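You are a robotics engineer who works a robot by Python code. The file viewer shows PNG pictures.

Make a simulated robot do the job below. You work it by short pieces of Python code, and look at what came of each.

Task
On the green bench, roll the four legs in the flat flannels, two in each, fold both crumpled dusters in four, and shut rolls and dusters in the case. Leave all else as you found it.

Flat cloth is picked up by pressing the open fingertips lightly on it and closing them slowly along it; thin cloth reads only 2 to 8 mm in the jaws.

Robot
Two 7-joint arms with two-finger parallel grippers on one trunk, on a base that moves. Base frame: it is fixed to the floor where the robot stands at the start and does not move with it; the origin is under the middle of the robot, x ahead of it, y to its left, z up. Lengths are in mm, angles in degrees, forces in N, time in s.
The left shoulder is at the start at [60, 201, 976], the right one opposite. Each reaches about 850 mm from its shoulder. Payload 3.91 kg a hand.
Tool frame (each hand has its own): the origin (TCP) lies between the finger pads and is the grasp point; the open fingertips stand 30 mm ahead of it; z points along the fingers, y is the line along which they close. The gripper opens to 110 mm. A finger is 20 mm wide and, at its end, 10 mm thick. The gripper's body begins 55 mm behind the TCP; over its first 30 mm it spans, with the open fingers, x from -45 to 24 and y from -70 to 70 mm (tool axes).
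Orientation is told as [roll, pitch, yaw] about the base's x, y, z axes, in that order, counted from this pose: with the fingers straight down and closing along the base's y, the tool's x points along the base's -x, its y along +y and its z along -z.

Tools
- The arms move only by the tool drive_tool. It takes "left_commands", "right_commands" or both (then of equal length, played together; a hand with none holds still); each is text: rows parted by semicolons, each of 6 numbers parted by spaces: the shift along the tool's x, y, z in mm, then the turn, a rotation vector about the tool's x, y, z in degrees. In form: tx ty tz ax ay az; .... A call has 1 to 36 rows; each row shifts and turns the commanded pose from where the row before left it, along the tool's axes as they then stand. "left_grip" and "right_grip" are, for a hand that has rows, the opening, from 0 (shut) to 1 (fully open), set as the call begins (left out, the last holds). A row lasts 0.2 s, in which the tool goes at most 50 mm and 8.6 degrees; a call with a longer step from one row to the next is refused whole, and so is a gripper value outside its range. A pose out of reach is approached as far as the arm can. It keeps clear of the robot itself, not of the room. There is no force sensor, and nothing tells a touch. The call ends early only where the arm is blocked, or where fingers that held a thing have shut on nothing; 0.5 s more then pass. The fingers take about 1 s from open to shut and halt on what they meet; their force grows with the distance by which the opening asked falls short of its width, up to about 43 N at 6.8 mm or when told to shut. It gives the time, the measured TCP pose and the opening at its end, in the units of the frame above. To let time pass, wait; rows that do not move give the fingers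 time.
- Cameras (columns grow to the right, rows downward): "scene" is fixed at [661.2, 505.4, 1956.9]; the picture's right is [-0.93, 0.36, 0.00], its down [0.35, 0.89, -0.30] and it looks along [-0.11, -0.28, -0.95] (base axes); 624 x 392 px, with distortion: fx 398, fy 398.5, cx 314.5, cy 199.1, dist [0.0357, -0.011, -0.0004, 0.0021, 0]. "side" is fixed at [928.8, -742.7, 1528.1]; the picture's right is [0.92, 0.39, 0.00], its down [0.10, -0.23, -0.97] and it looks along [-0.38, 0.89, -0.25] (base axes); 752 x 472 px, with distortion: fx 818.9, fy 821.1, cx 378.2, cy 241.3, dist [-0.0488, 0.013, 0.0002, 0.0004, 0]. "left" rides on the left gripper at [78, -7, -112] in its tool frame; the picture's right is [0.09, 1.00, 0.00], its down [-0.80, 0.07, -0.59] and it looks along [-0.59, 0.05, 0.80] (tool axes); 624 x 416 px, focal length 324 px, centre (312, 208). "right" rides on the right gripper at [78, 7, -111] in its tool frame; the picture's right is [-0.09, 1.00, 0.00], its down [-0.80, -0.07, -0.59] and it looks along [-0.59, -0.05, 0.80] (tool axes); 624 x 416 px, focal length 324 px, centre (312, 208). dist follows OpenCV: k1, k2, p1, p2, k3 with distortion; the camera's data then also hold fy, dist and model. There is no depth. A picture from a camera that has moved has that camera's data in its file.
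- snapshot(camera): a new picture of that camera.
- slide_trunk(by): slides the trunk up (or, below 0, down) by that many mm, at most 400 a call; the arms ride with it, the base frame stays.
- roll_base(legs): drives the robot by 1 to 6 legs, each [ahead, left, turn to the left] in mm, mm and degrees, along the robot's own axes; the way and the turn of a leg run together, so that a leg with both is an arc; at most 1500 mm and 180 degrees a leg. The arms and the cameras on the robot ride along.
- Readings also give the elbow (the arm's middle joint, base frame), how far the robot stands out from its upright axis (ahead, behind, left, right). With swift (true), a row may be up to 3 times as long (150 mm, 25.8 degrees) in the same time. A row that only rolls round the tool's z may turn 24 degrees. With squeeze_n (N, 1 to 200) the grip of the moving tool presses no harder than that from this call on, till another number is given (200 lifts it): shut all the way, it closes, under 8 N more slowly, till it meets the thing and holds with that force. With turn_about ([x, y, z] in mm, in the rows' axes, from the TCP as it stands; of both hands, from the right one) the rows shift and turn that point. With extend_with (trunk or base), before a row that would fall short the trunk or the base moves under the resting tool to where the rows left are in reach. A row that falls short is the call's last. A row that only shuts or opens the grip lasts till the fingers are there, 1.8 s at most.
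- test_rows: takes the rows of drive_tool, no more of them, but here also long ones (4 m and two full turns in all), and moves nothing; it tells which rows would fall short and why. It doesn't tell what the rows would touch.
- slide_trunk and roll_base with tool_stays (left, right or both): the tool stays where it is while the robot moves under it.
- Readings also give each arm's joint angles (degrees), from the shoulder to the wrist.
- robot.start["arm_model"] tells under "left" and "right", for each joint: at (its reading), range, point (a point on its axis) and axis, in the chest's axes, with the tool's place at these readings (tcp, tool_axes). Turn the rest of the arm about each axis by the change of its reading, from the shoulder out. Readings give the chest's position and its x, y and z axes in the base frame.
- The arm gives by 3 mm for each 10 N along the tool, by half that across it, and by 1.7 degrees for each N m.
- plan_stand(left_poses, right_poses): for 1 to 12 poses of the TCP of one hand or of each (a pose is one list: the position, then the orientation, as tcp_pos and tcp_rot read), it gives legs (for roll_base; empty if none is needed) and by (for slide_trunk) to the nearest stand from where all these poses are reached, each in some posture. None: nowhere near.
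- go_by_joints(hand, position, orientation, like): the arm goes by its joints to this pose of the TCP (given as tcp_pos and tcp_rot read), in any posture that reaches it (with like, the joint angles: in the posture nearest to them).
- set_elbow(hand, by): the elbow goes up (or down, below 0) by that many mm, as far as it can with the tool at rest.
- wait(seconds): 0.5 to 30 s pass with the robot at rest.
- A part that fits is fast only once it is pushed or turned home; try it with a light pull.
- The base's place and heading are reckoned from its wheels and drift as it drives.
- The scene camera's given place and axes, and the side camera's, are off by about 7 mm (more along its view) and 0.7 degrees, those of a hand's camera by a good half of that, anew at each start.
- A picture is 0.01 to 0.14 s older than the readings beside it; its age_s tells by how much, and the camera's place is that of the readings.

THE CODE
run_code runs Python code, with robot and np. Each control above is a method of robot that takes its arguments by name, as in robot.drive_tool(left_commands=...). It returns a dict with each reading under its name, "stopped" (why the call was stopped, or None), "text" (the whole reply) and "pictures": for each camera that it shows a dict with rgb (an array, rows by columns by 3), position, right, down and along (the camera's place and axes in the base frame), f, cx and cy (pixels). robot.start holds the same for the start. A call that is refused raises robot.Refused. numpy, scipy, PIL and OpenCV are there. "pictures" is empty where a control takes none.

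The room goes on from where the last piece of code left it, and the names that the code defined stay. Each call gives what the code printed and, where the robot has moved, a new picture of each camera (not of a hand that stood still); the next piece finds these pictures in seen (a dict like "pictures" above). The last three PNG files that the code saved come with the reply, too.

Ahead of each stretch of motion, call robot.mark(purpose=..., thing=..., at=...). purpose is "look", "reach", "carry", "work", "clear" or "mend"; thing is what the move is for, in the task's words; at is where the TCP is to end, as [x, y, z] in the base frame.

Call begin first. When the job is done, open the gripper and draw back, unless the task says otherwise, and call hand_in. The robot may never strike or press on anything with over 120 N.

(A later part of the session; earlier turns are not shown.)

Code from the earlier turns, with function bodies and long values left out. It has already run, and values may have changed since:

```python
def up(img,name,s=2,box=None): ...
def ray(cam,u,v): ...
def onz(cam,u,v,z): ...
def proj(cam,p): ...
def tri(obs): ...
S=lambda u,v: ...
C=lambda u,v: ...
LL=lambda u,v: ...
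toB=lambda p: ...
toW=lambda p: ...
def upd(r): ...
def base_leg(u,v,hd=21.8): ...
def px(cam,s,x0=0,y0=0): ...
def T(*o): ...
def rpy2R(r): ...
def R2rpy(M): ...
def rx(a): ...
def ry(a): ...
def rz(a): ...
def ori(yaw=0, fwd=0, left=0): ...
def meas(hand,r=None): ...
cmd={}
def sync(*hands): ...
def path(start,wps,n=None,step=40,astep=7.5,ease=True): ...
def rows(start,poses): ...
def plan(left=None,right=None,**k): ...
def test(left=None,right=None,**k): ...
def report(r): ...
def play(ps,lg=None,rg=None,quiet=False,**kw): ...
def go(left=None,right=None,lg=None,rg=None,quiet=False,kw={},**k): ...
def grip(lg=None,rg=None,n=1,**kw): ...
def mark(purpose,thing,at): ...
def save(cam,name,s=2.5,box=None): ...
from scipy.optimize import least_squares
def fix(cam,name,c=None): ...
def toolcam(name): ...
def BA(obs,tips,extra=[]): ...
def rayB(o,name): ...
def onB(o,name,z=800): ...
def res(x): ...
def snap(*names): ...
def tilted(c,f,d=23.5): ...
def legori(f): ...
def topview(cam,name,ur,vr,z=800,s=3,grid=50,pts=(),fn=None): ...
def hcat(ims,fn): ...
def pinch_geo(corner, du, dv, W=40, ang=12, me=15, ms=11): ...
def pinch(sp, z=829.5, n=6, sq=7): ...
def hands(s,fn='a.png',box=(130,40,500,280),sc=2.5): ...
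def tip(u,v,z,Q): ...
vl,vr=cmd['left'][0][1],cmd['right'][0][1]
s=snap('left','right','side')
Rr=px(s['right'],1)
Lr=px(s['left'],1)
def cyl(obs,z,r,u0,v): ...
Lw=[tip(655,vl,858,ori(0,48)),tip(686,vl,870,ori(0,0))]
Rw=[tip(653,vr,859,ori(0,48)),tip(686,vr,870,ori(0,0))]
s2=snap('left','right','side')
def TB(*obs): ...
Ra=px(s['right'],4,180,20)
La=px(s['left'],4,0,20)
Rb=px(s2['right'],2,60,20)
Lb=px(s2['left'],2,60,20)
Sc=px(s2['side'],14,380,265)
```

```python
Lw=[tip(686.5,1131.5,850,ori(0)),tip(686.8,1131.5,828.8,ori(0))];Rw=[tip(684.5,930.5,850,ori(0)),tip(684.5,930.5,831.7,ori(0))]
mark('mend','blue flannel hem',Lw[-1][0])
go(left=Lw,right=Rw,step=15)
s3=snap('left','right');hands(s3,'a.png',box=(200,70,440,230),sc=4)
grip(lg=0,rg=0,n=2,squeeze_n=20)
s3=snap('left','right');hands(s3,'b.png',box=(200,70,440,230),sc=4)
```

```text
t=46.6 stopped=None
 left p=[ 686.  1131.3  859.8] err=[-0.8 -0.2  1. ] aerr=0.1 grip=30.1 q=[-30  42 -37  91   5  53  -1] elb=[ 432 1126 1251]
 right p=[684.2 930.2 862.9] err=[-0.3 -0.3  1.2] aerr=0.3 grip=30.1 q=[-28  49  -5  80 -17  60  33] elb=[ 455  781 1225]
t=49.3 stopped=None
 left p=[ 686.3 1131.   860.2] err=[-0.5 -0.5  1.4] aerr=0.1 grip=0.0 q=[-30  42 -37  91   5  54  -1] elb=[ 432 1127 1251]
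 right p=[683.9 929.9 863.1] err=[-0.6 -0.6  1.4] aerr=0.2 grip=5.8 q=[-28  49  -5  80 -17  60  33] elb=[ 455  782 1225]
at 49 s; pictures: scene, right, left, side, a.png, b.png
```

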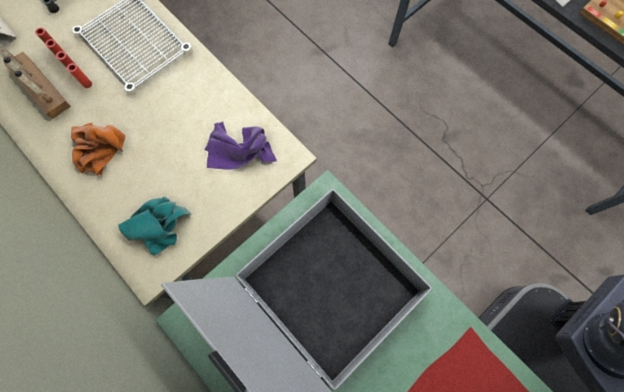

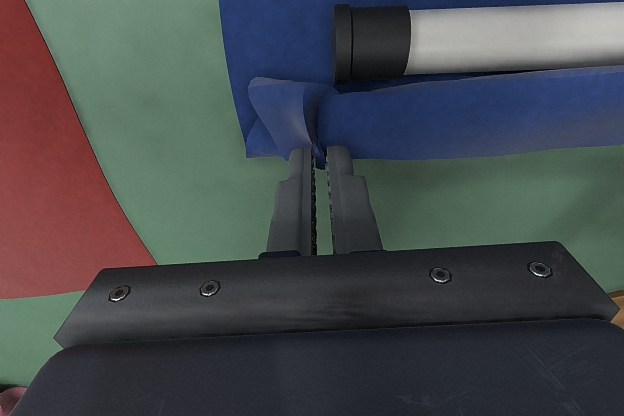

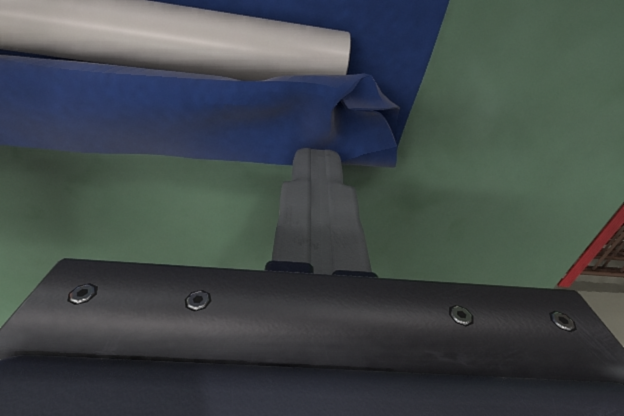

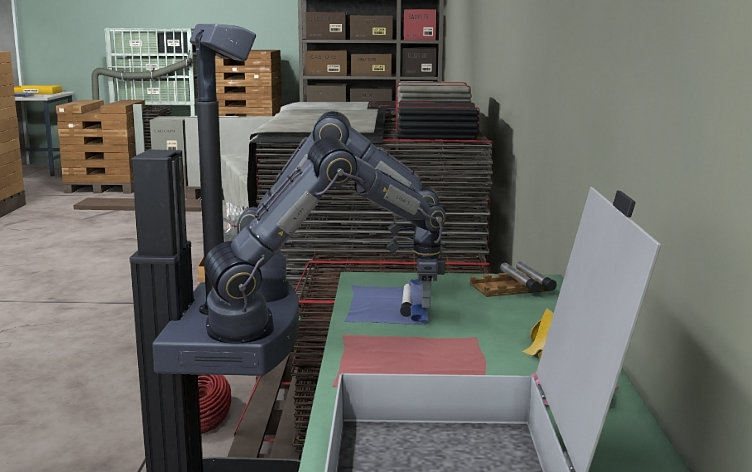

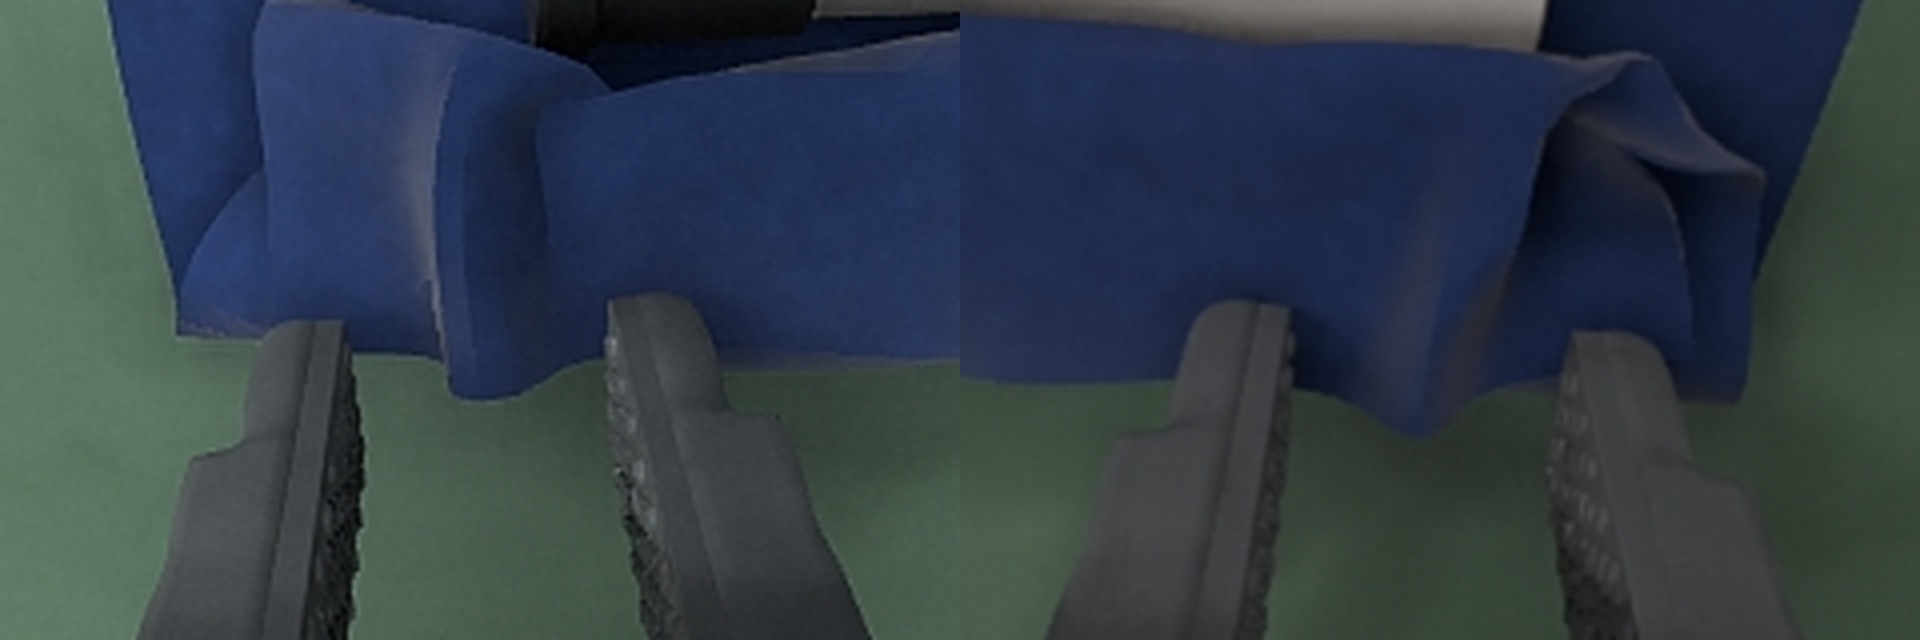

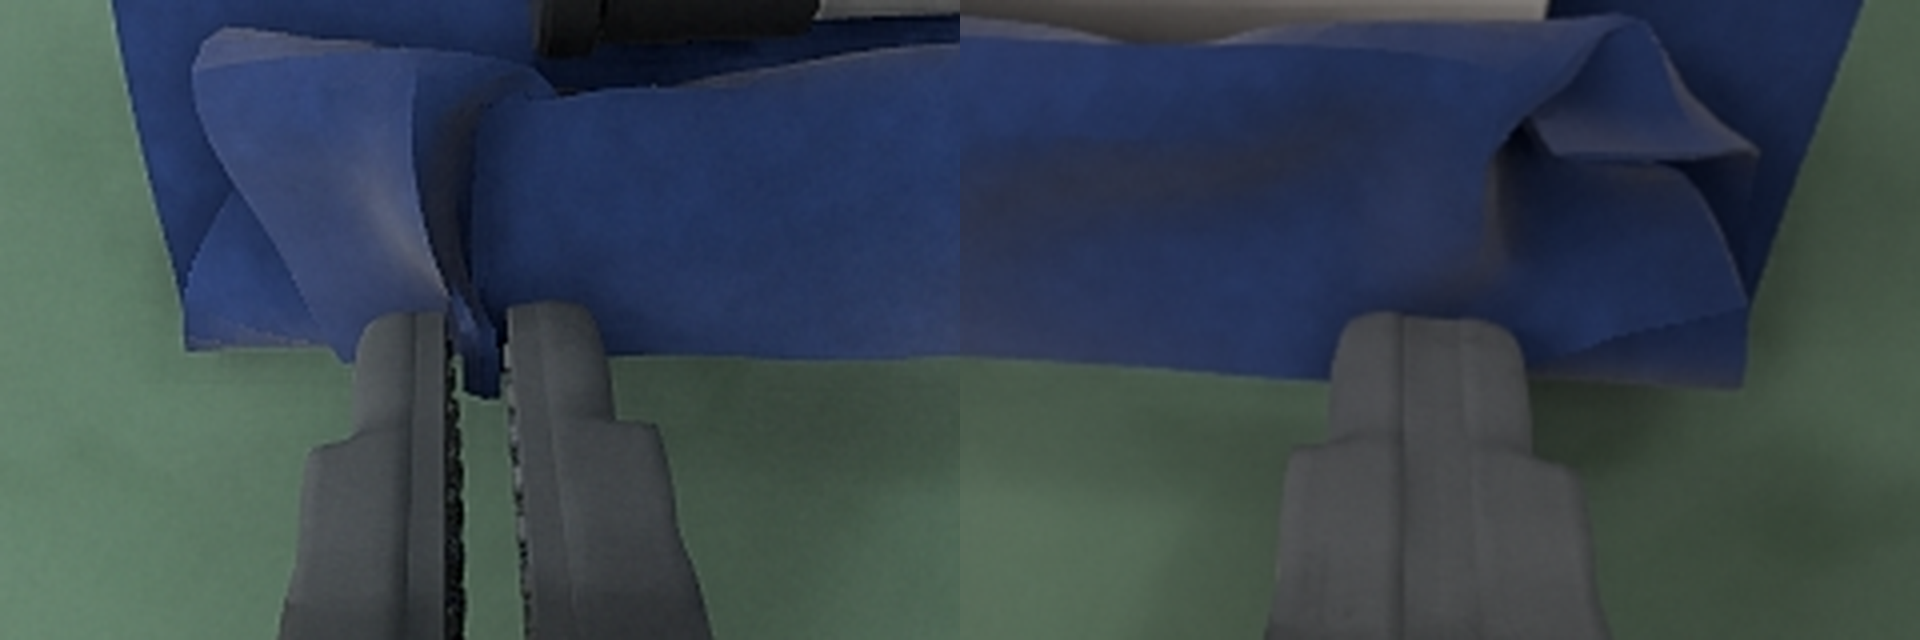

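```python
mark('mend','blue flannel hem',[681,1112,857])
go(left=[tip(686,1128,837,ori(0)),tip(681,1112,838,ori(0))],lg=32,n=4)
go(left=[tip(681,1112,826.5,ori(0))],n=3)
s3=snap('left');save(s3['left'],'a.png',5,(200,50,440,230))
```

```text
t=50.5 stopped=None
 left p=[ 680.6 1111.6  868.7] err=[-0.4 -0.4  0.7] aerr=0.2 grip=32.0 q=[-33  42 -37  91   4  55   2] elb=[ 425 1119 1256]
 right p=[683.9 929.9 863.1] err=[-0.6 -0.6  1.4] aerr=0.2 grip=5.8 q=[-28  49  -5  80 -17  60  33] elb=[ 455  782 1225]
t=51.5 stopped=None
 left p=[ 680.5 1111.9  857.7] err=[-0.5 -0.1  1.2] aerr=0.2 grip=32.0 q=[-32  43 -37  92   5  53   2] elb=[ 430 1118 1252]
 right p=[683.9 929.9 863.1] err=[-0.6 -0.6  1.4] aerr=0.2 grip=5.8 q=[-28  49  -5  80 -17  60  33] elb=[ 455  782 1225]
at 52 s; pictures: scene, left, side, a.png
```

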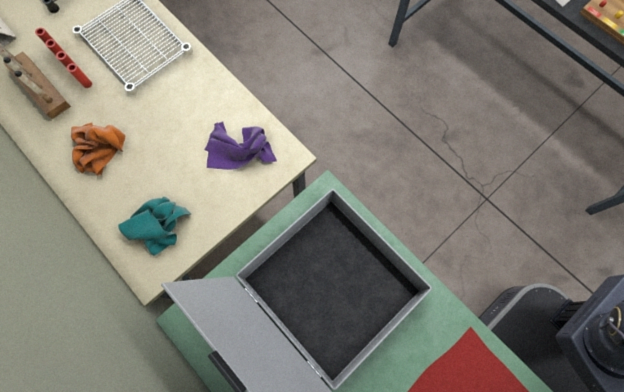

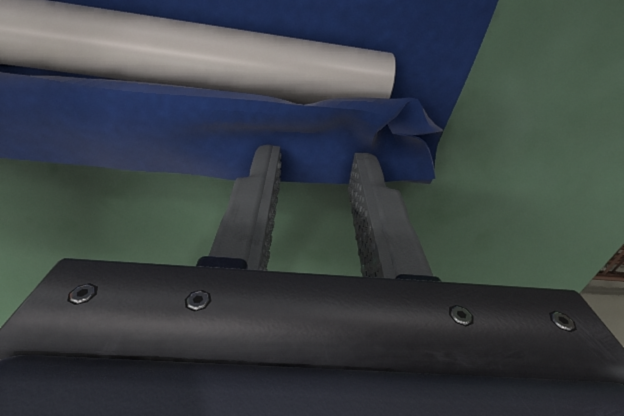

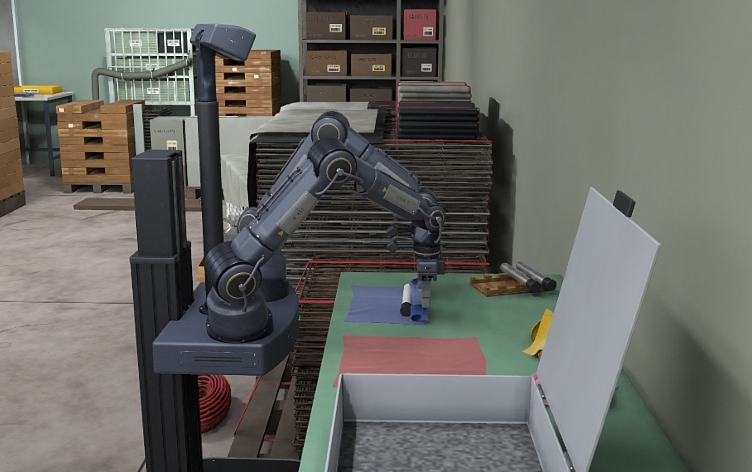

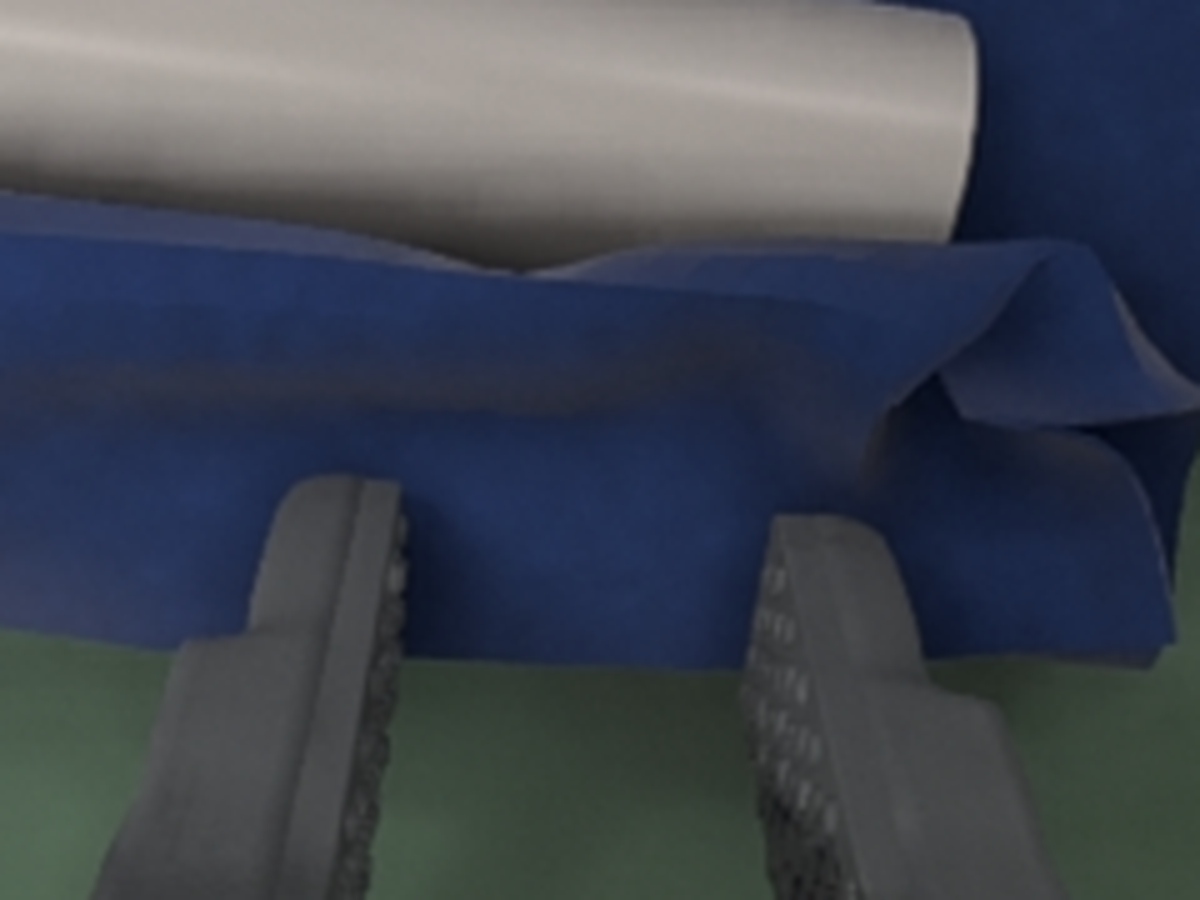

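```python
go(left=[tip(680,1112,824.5,ori(0))],n=2)
s4=snap('left');save(s4['left'],'a.png',5,(200,50,440,230))
for ss in (s3,s4):
    im=ss['left']['rgb'].astype(int)
    col=im[:120,330];k=np.where(col[:,0]>90)[0];print(k.min(),k.max(), onB((ss['left'],330,k.min()),'left',822))
```

```text
t=52.0 stopped=None
 left p=[ 680.2 1112.   857.4] err=[0.2 0.  2.9] aerr=0.2 grip=32.0 q=[-32  43 -37  92   5  53   2] elb=[ 430 1118 1252]
 right p=[683.8 930.  863.2] err=[-0.7 -0.5  1.5] aerr=0.2 grip=5.8 q=[-28  49  -5  80 -17  60  33] elb=[ 455  782 1225]
44 93 [ 628.3 1112.6  822. ]
45 94 [ 628.4 1112.7  822. ]
at 52 s; pictures: scene, side, a.png
```

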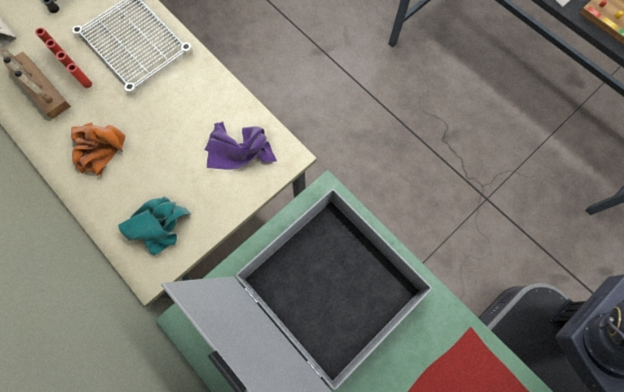

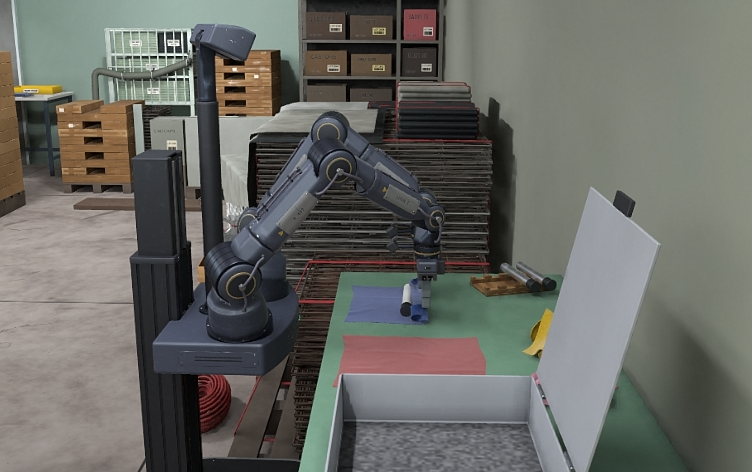

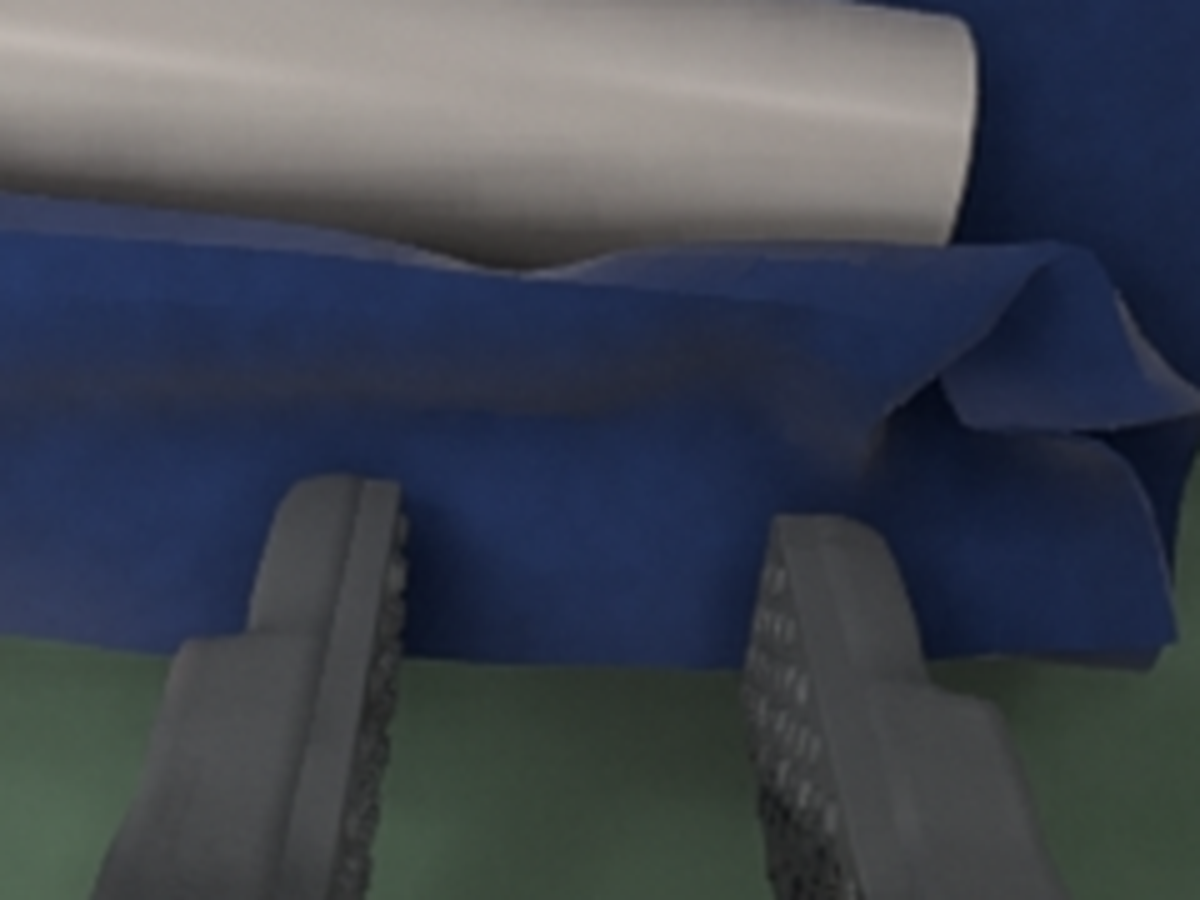

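```python
p,Q=cmd['left']
play({'left':[(p+[0,-k*1.5,0.7],Q) for k in range(5)]},lg=0,squeeze_n=15)
s4=snap('left');save(s4['left'],'a.png',5,(200,50,440,230))
```

```text
t=55.2 stopped=None
 left p=[ 679.4 1106.8  857.4] err=[-0.6  0.8  2.2] aerr=0.3 grip=6.7 q=[-32  43 -36  92   5  53   2] elb=[ 429 1118 1252]
 right p=[683.7 930.1 863. ] err=[-0.8 -0.4  1.3] aerr=0.2 grip=5.8 q=[-28  49  -5  80 -17  60  33] elb=[ 455  782 1225]
at 55 s; pictures: scene, left, side, a.png
```

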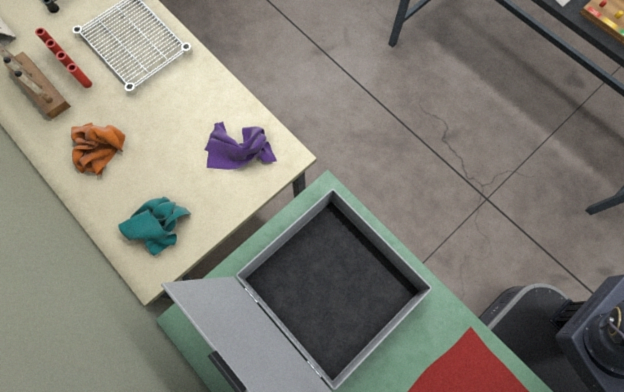

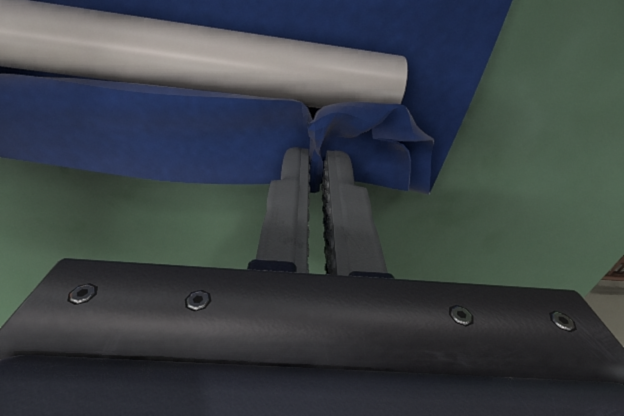

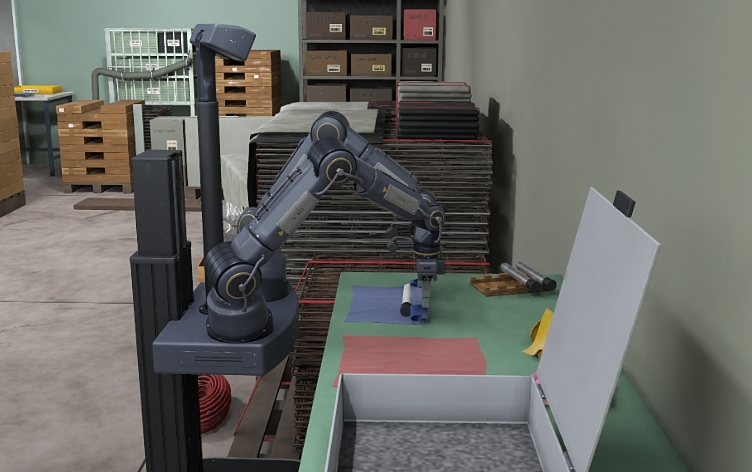

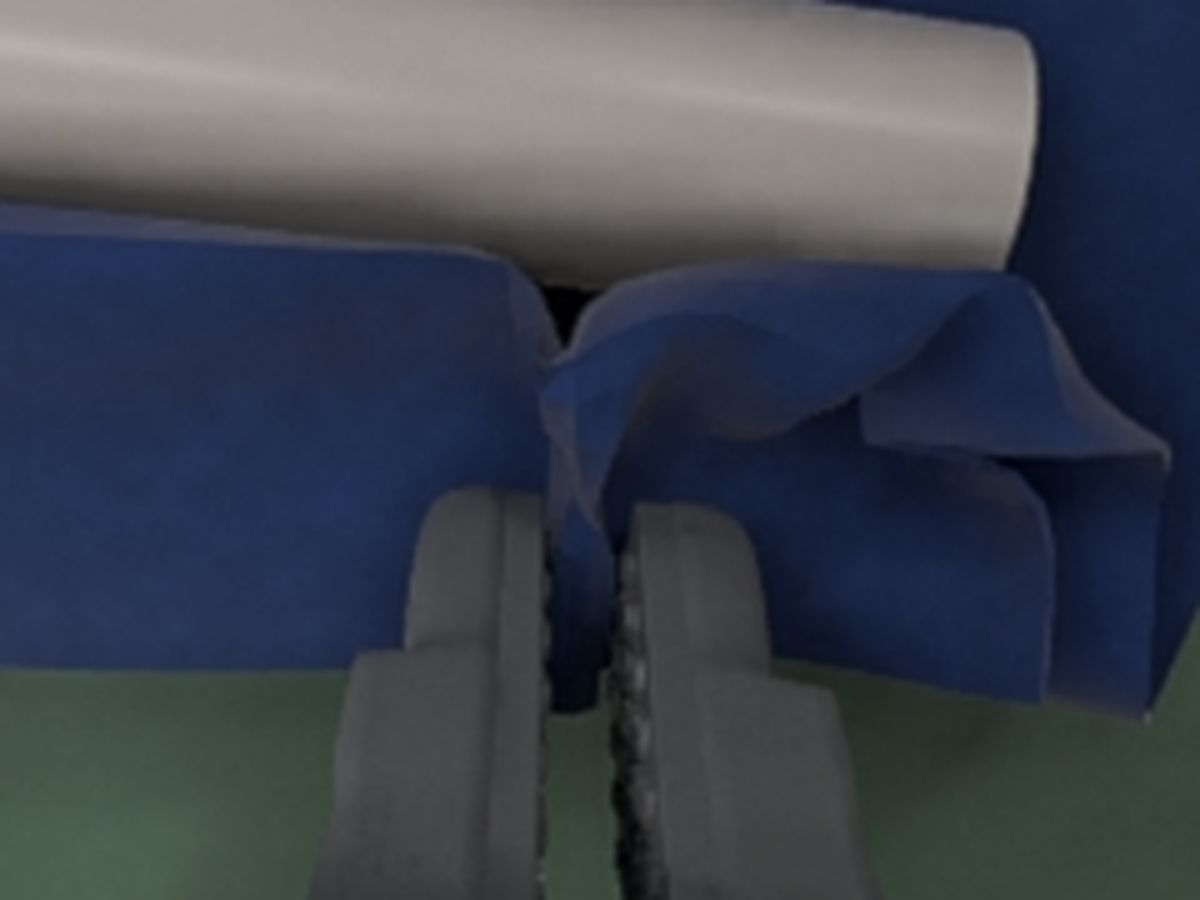

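```python
sync_l=cmd['left'][0].copy()
Lw=[tip(688,1105,842,ori(0))];Rw=[tip(690,931,846,ori(0))]
mark('mend','blue flannel hem',Lw[-1][0])
go(left=Lw,right=Rw,step=8,kw=dict(squeeze_n=20))
s2=snap('left','right','side')
hands(s2,box=(160,20,480,240),sc=3);save(s2['side'],'c.png',14,(380,265,450,335))
```

```text
t=56.3 stopped=None
 left p=[ 687.8 1105.1  872.8] err=[-0.2  0.1  0.8] aerr=0.3 grip=2.2 q=[-33  42 -37  90   4  55   3] elb=[ 426 1117 1254]
 right p=[689.6 931.2 877.6] err=[-0.4  0.2  1.6] aerr=0.2 grip=5.8 q=[-28  49  -5  78 -17  62  33] elb=[ 453  782 1227]
at 57 s; pictures: scene, right, left, side, a.png, c.png
```

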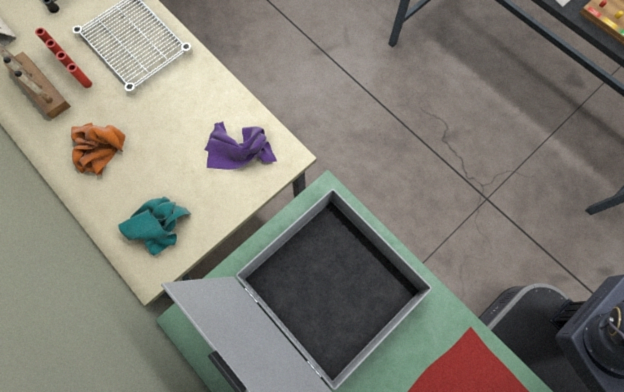

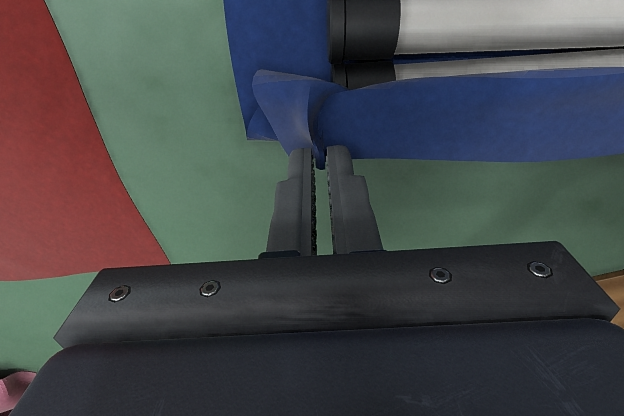

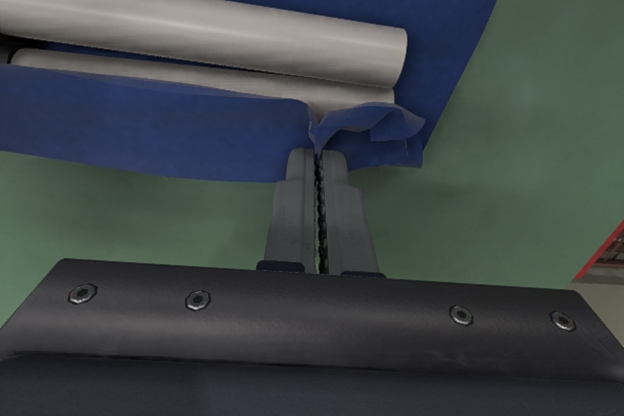

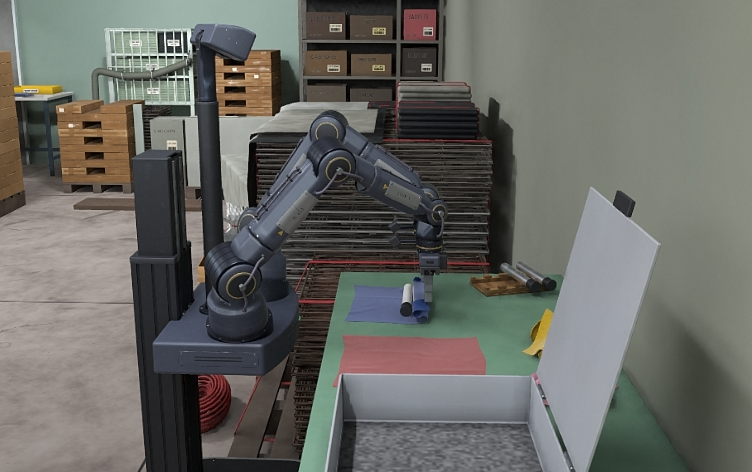

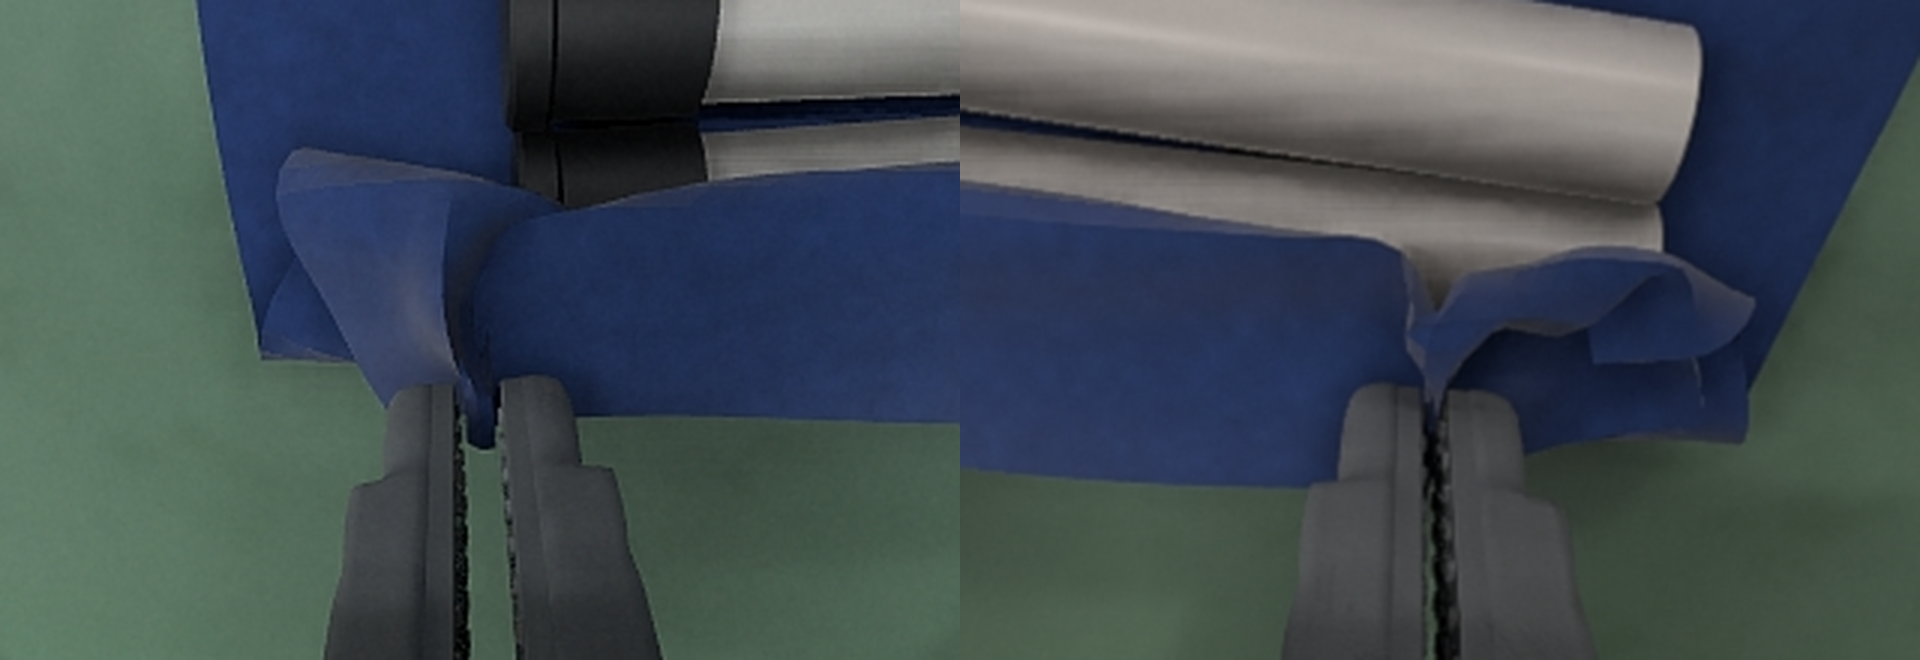

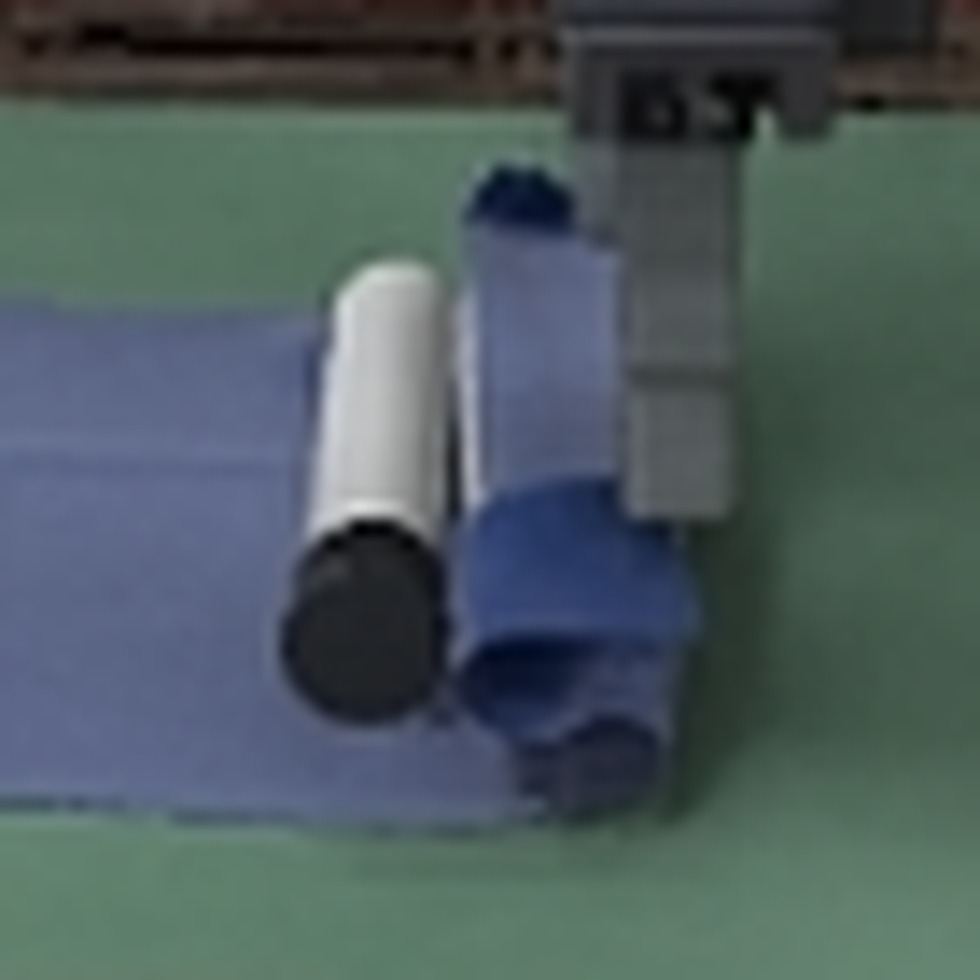

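```python
Lw=[tip(684,1105,864,ori(0,5))];Rw=[tip(686,931,866,ori(0,5))]
mark('mend','blue flannel hem',Lw[-1][0])
go(left=Lw,right=Rw,step=8)
s2=snap('left','right','side')
hands(s2,box=(160,20,480,240),sc=3);save(s2['side'],'c.png',14,(380,265,450,335))
```

```text
t=57.8 stopped=None
 left p=[ 680.8 1105.   894.5] err=[-0.5 -0.   0.6] aerr=0.3 grip=2.2 q=[-37  37 -38  94   2  51   4] elb=[ 400 1124 1271]
 right p=[682.9 931.1 897.3] err=[-0.5  0.1  1.4] aerr=0.3 grip=5.8 q=[-31  45  -6  83 -19  59  36] elb=[ 432  777 1245]
at 58 s; pictures: scene, right, left, side, a.png, c.png
```

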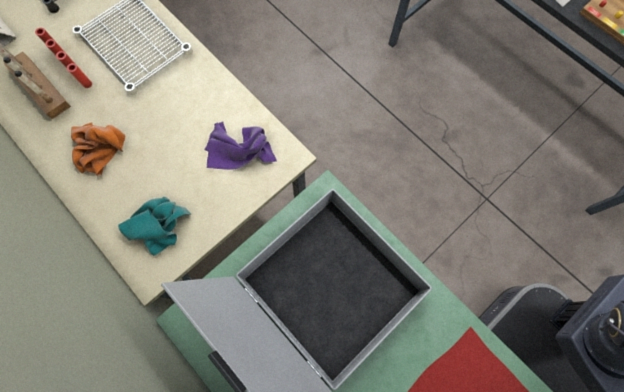

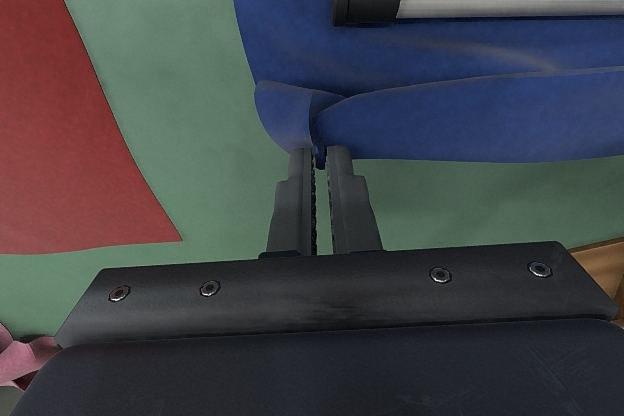

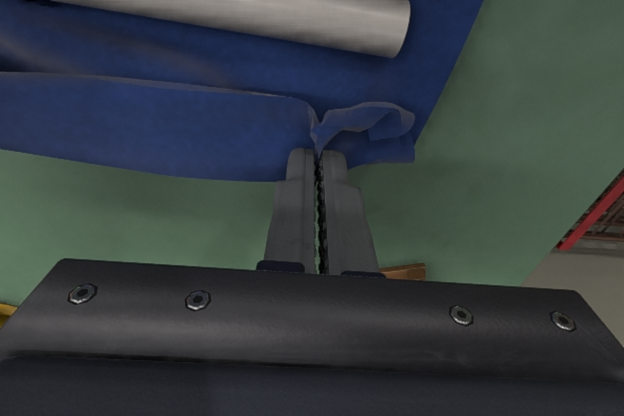

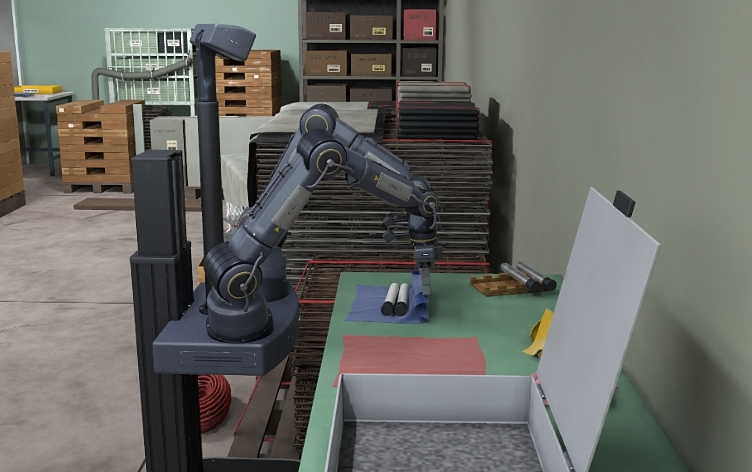

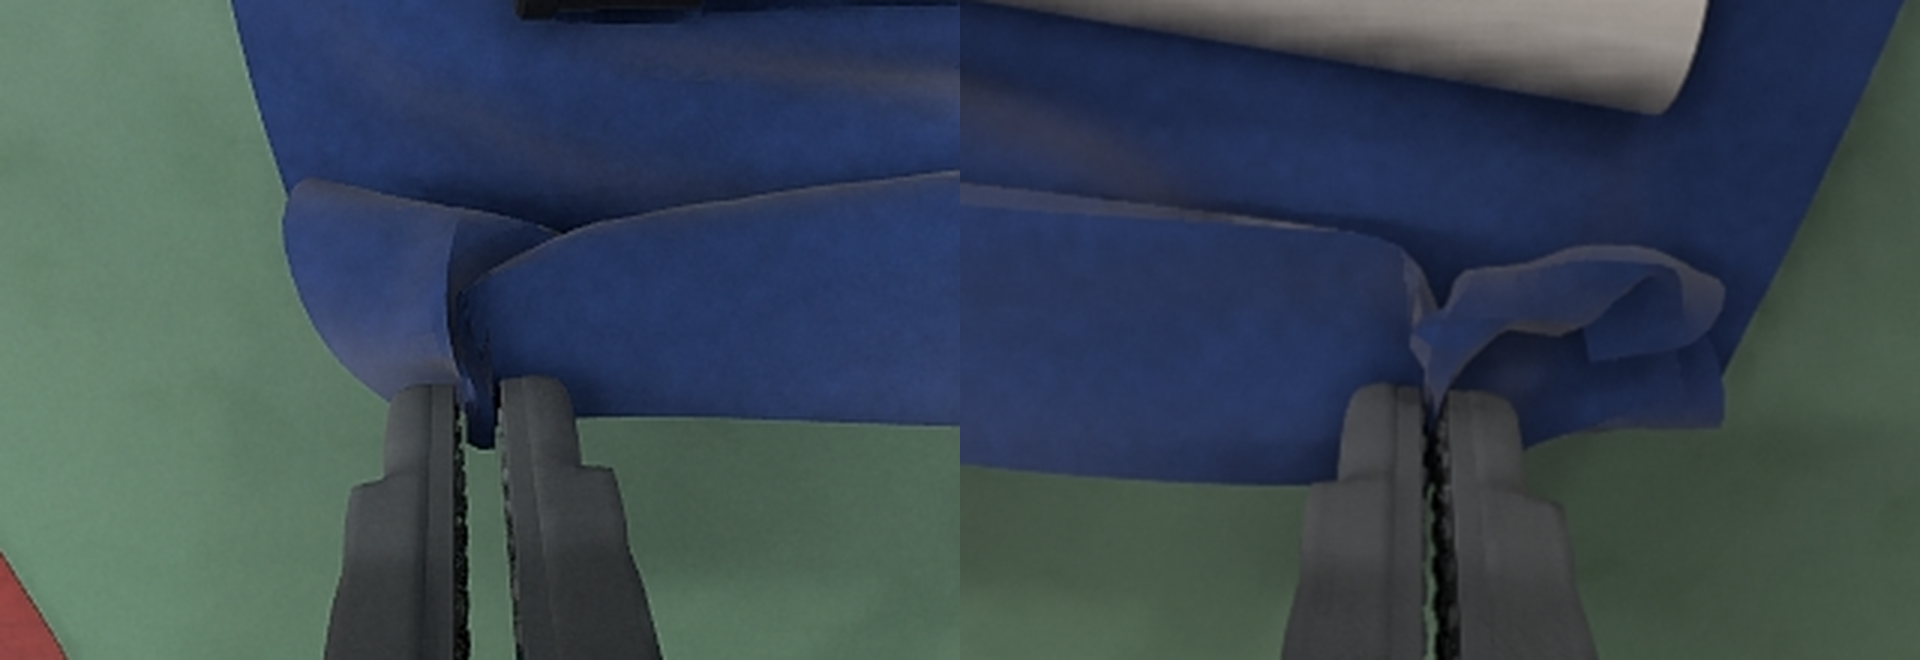

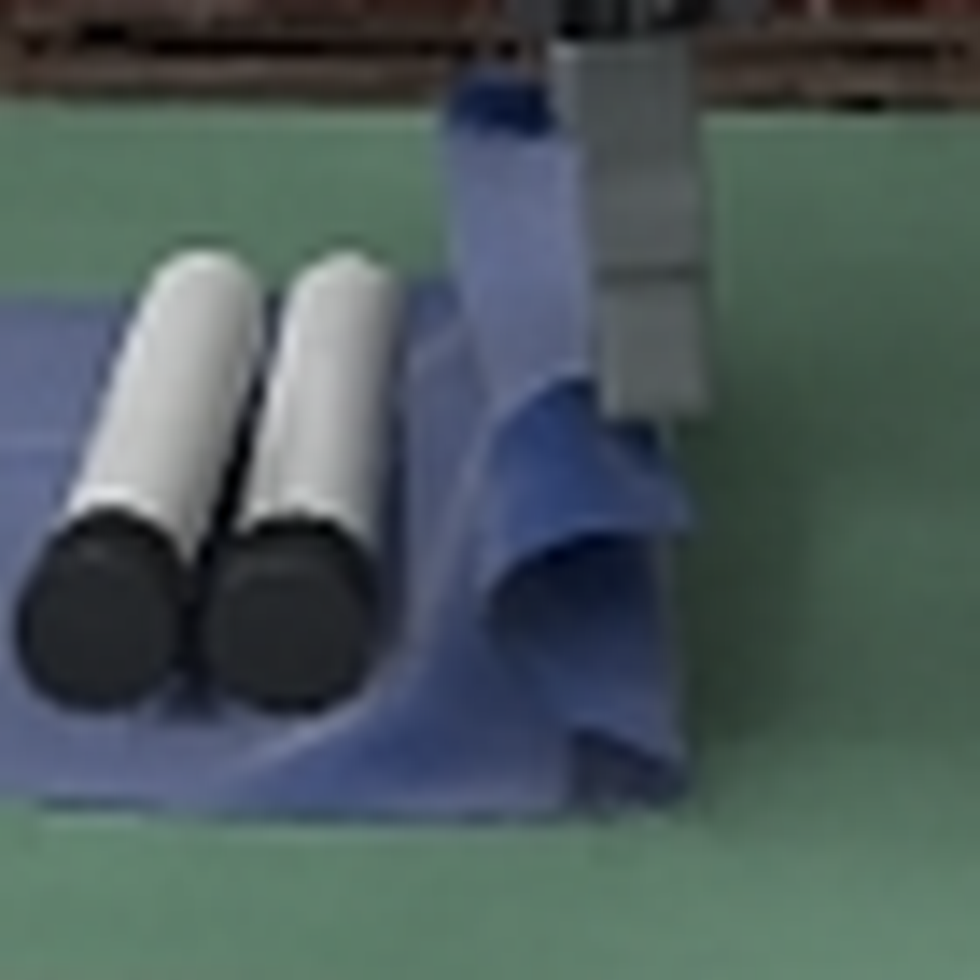

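```python
Lw=[tip(703,1105,842,ori(0,2)),tip(714,1105,818,ori(0)),tip(716,1105,807,ori(0))];Rw=[tip(704,931,843,ori(0,2)),tip(714,931,818,ori(0)),tip(716,931,807,ori(0))]
mark('mend','blue flannel hem',Lw[-1][0])
go(left=Lw,right=Rw,step=14)
grip(lg=40,rg=40,n=2)
Lw=[tip(716,1105,826,ori(0)),tip(690,1105,838,ori(0))];Rw=[tip(716,931,826,ori(0)),tip(690,945,838,ori(0))]
go(left=Lw,right=Rw,step=20)
s2=snap('left','right','side')
hands(s2,box=(100,0,520,260),sc=2.4);save(s2['side'],'c.png',12,(360,265,470,335))
```

```text
t=59.7 stopped=None
 left p=[ 715.6 1104.4  838.8] err=[-0.4 -0.6  1.8] aerr=0.1 grip=2.2 q=[-29  49 -35  84   7  54   0] elb=[ 459 1107 1227]
 right p=[715.6 931.1 838.2] err=[-0.4  0.1  1.2] aerr=0.3 grip=5.8 q=[-26  55  -5  73 -17  60  31] elb=[ 479  792 1199]
t=61.1 stopped=None
 left p=[ 715.5 1105.1  837.6] err=[-0.5  0.1  0.6] aerr=0.1 grip=40.3 q=[-29  49 -35  84   7  54   0] elb=[ 460 1107 1227]
 right p=[715.9 930.7 838.4] err=[-0.1 -0.3  1.4] aerr=0.3 grip=40.0 q=[-26  55  -5  73 -17  60  31] elb=[ 480  791 1199]
t=62.4 stopped=None
 left p=[ 689.9 1104.6  868.8] err=[-0.1 -0.4  0.8] aerr=0.2 grip=40.3 q=[-33  43 -37  89   5  55   2] elb=[ 429 1114 1252]
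 right p=[689.6 944.5 868.9] err=[-0.4 -0.5  0.9] aerr=0.3 grip=40.0 q=[-29  51  -5  77 -16  62  34] elb=[ 457  791 1222]
at 62 s; pictures: scene, right, left, side, c.png
```

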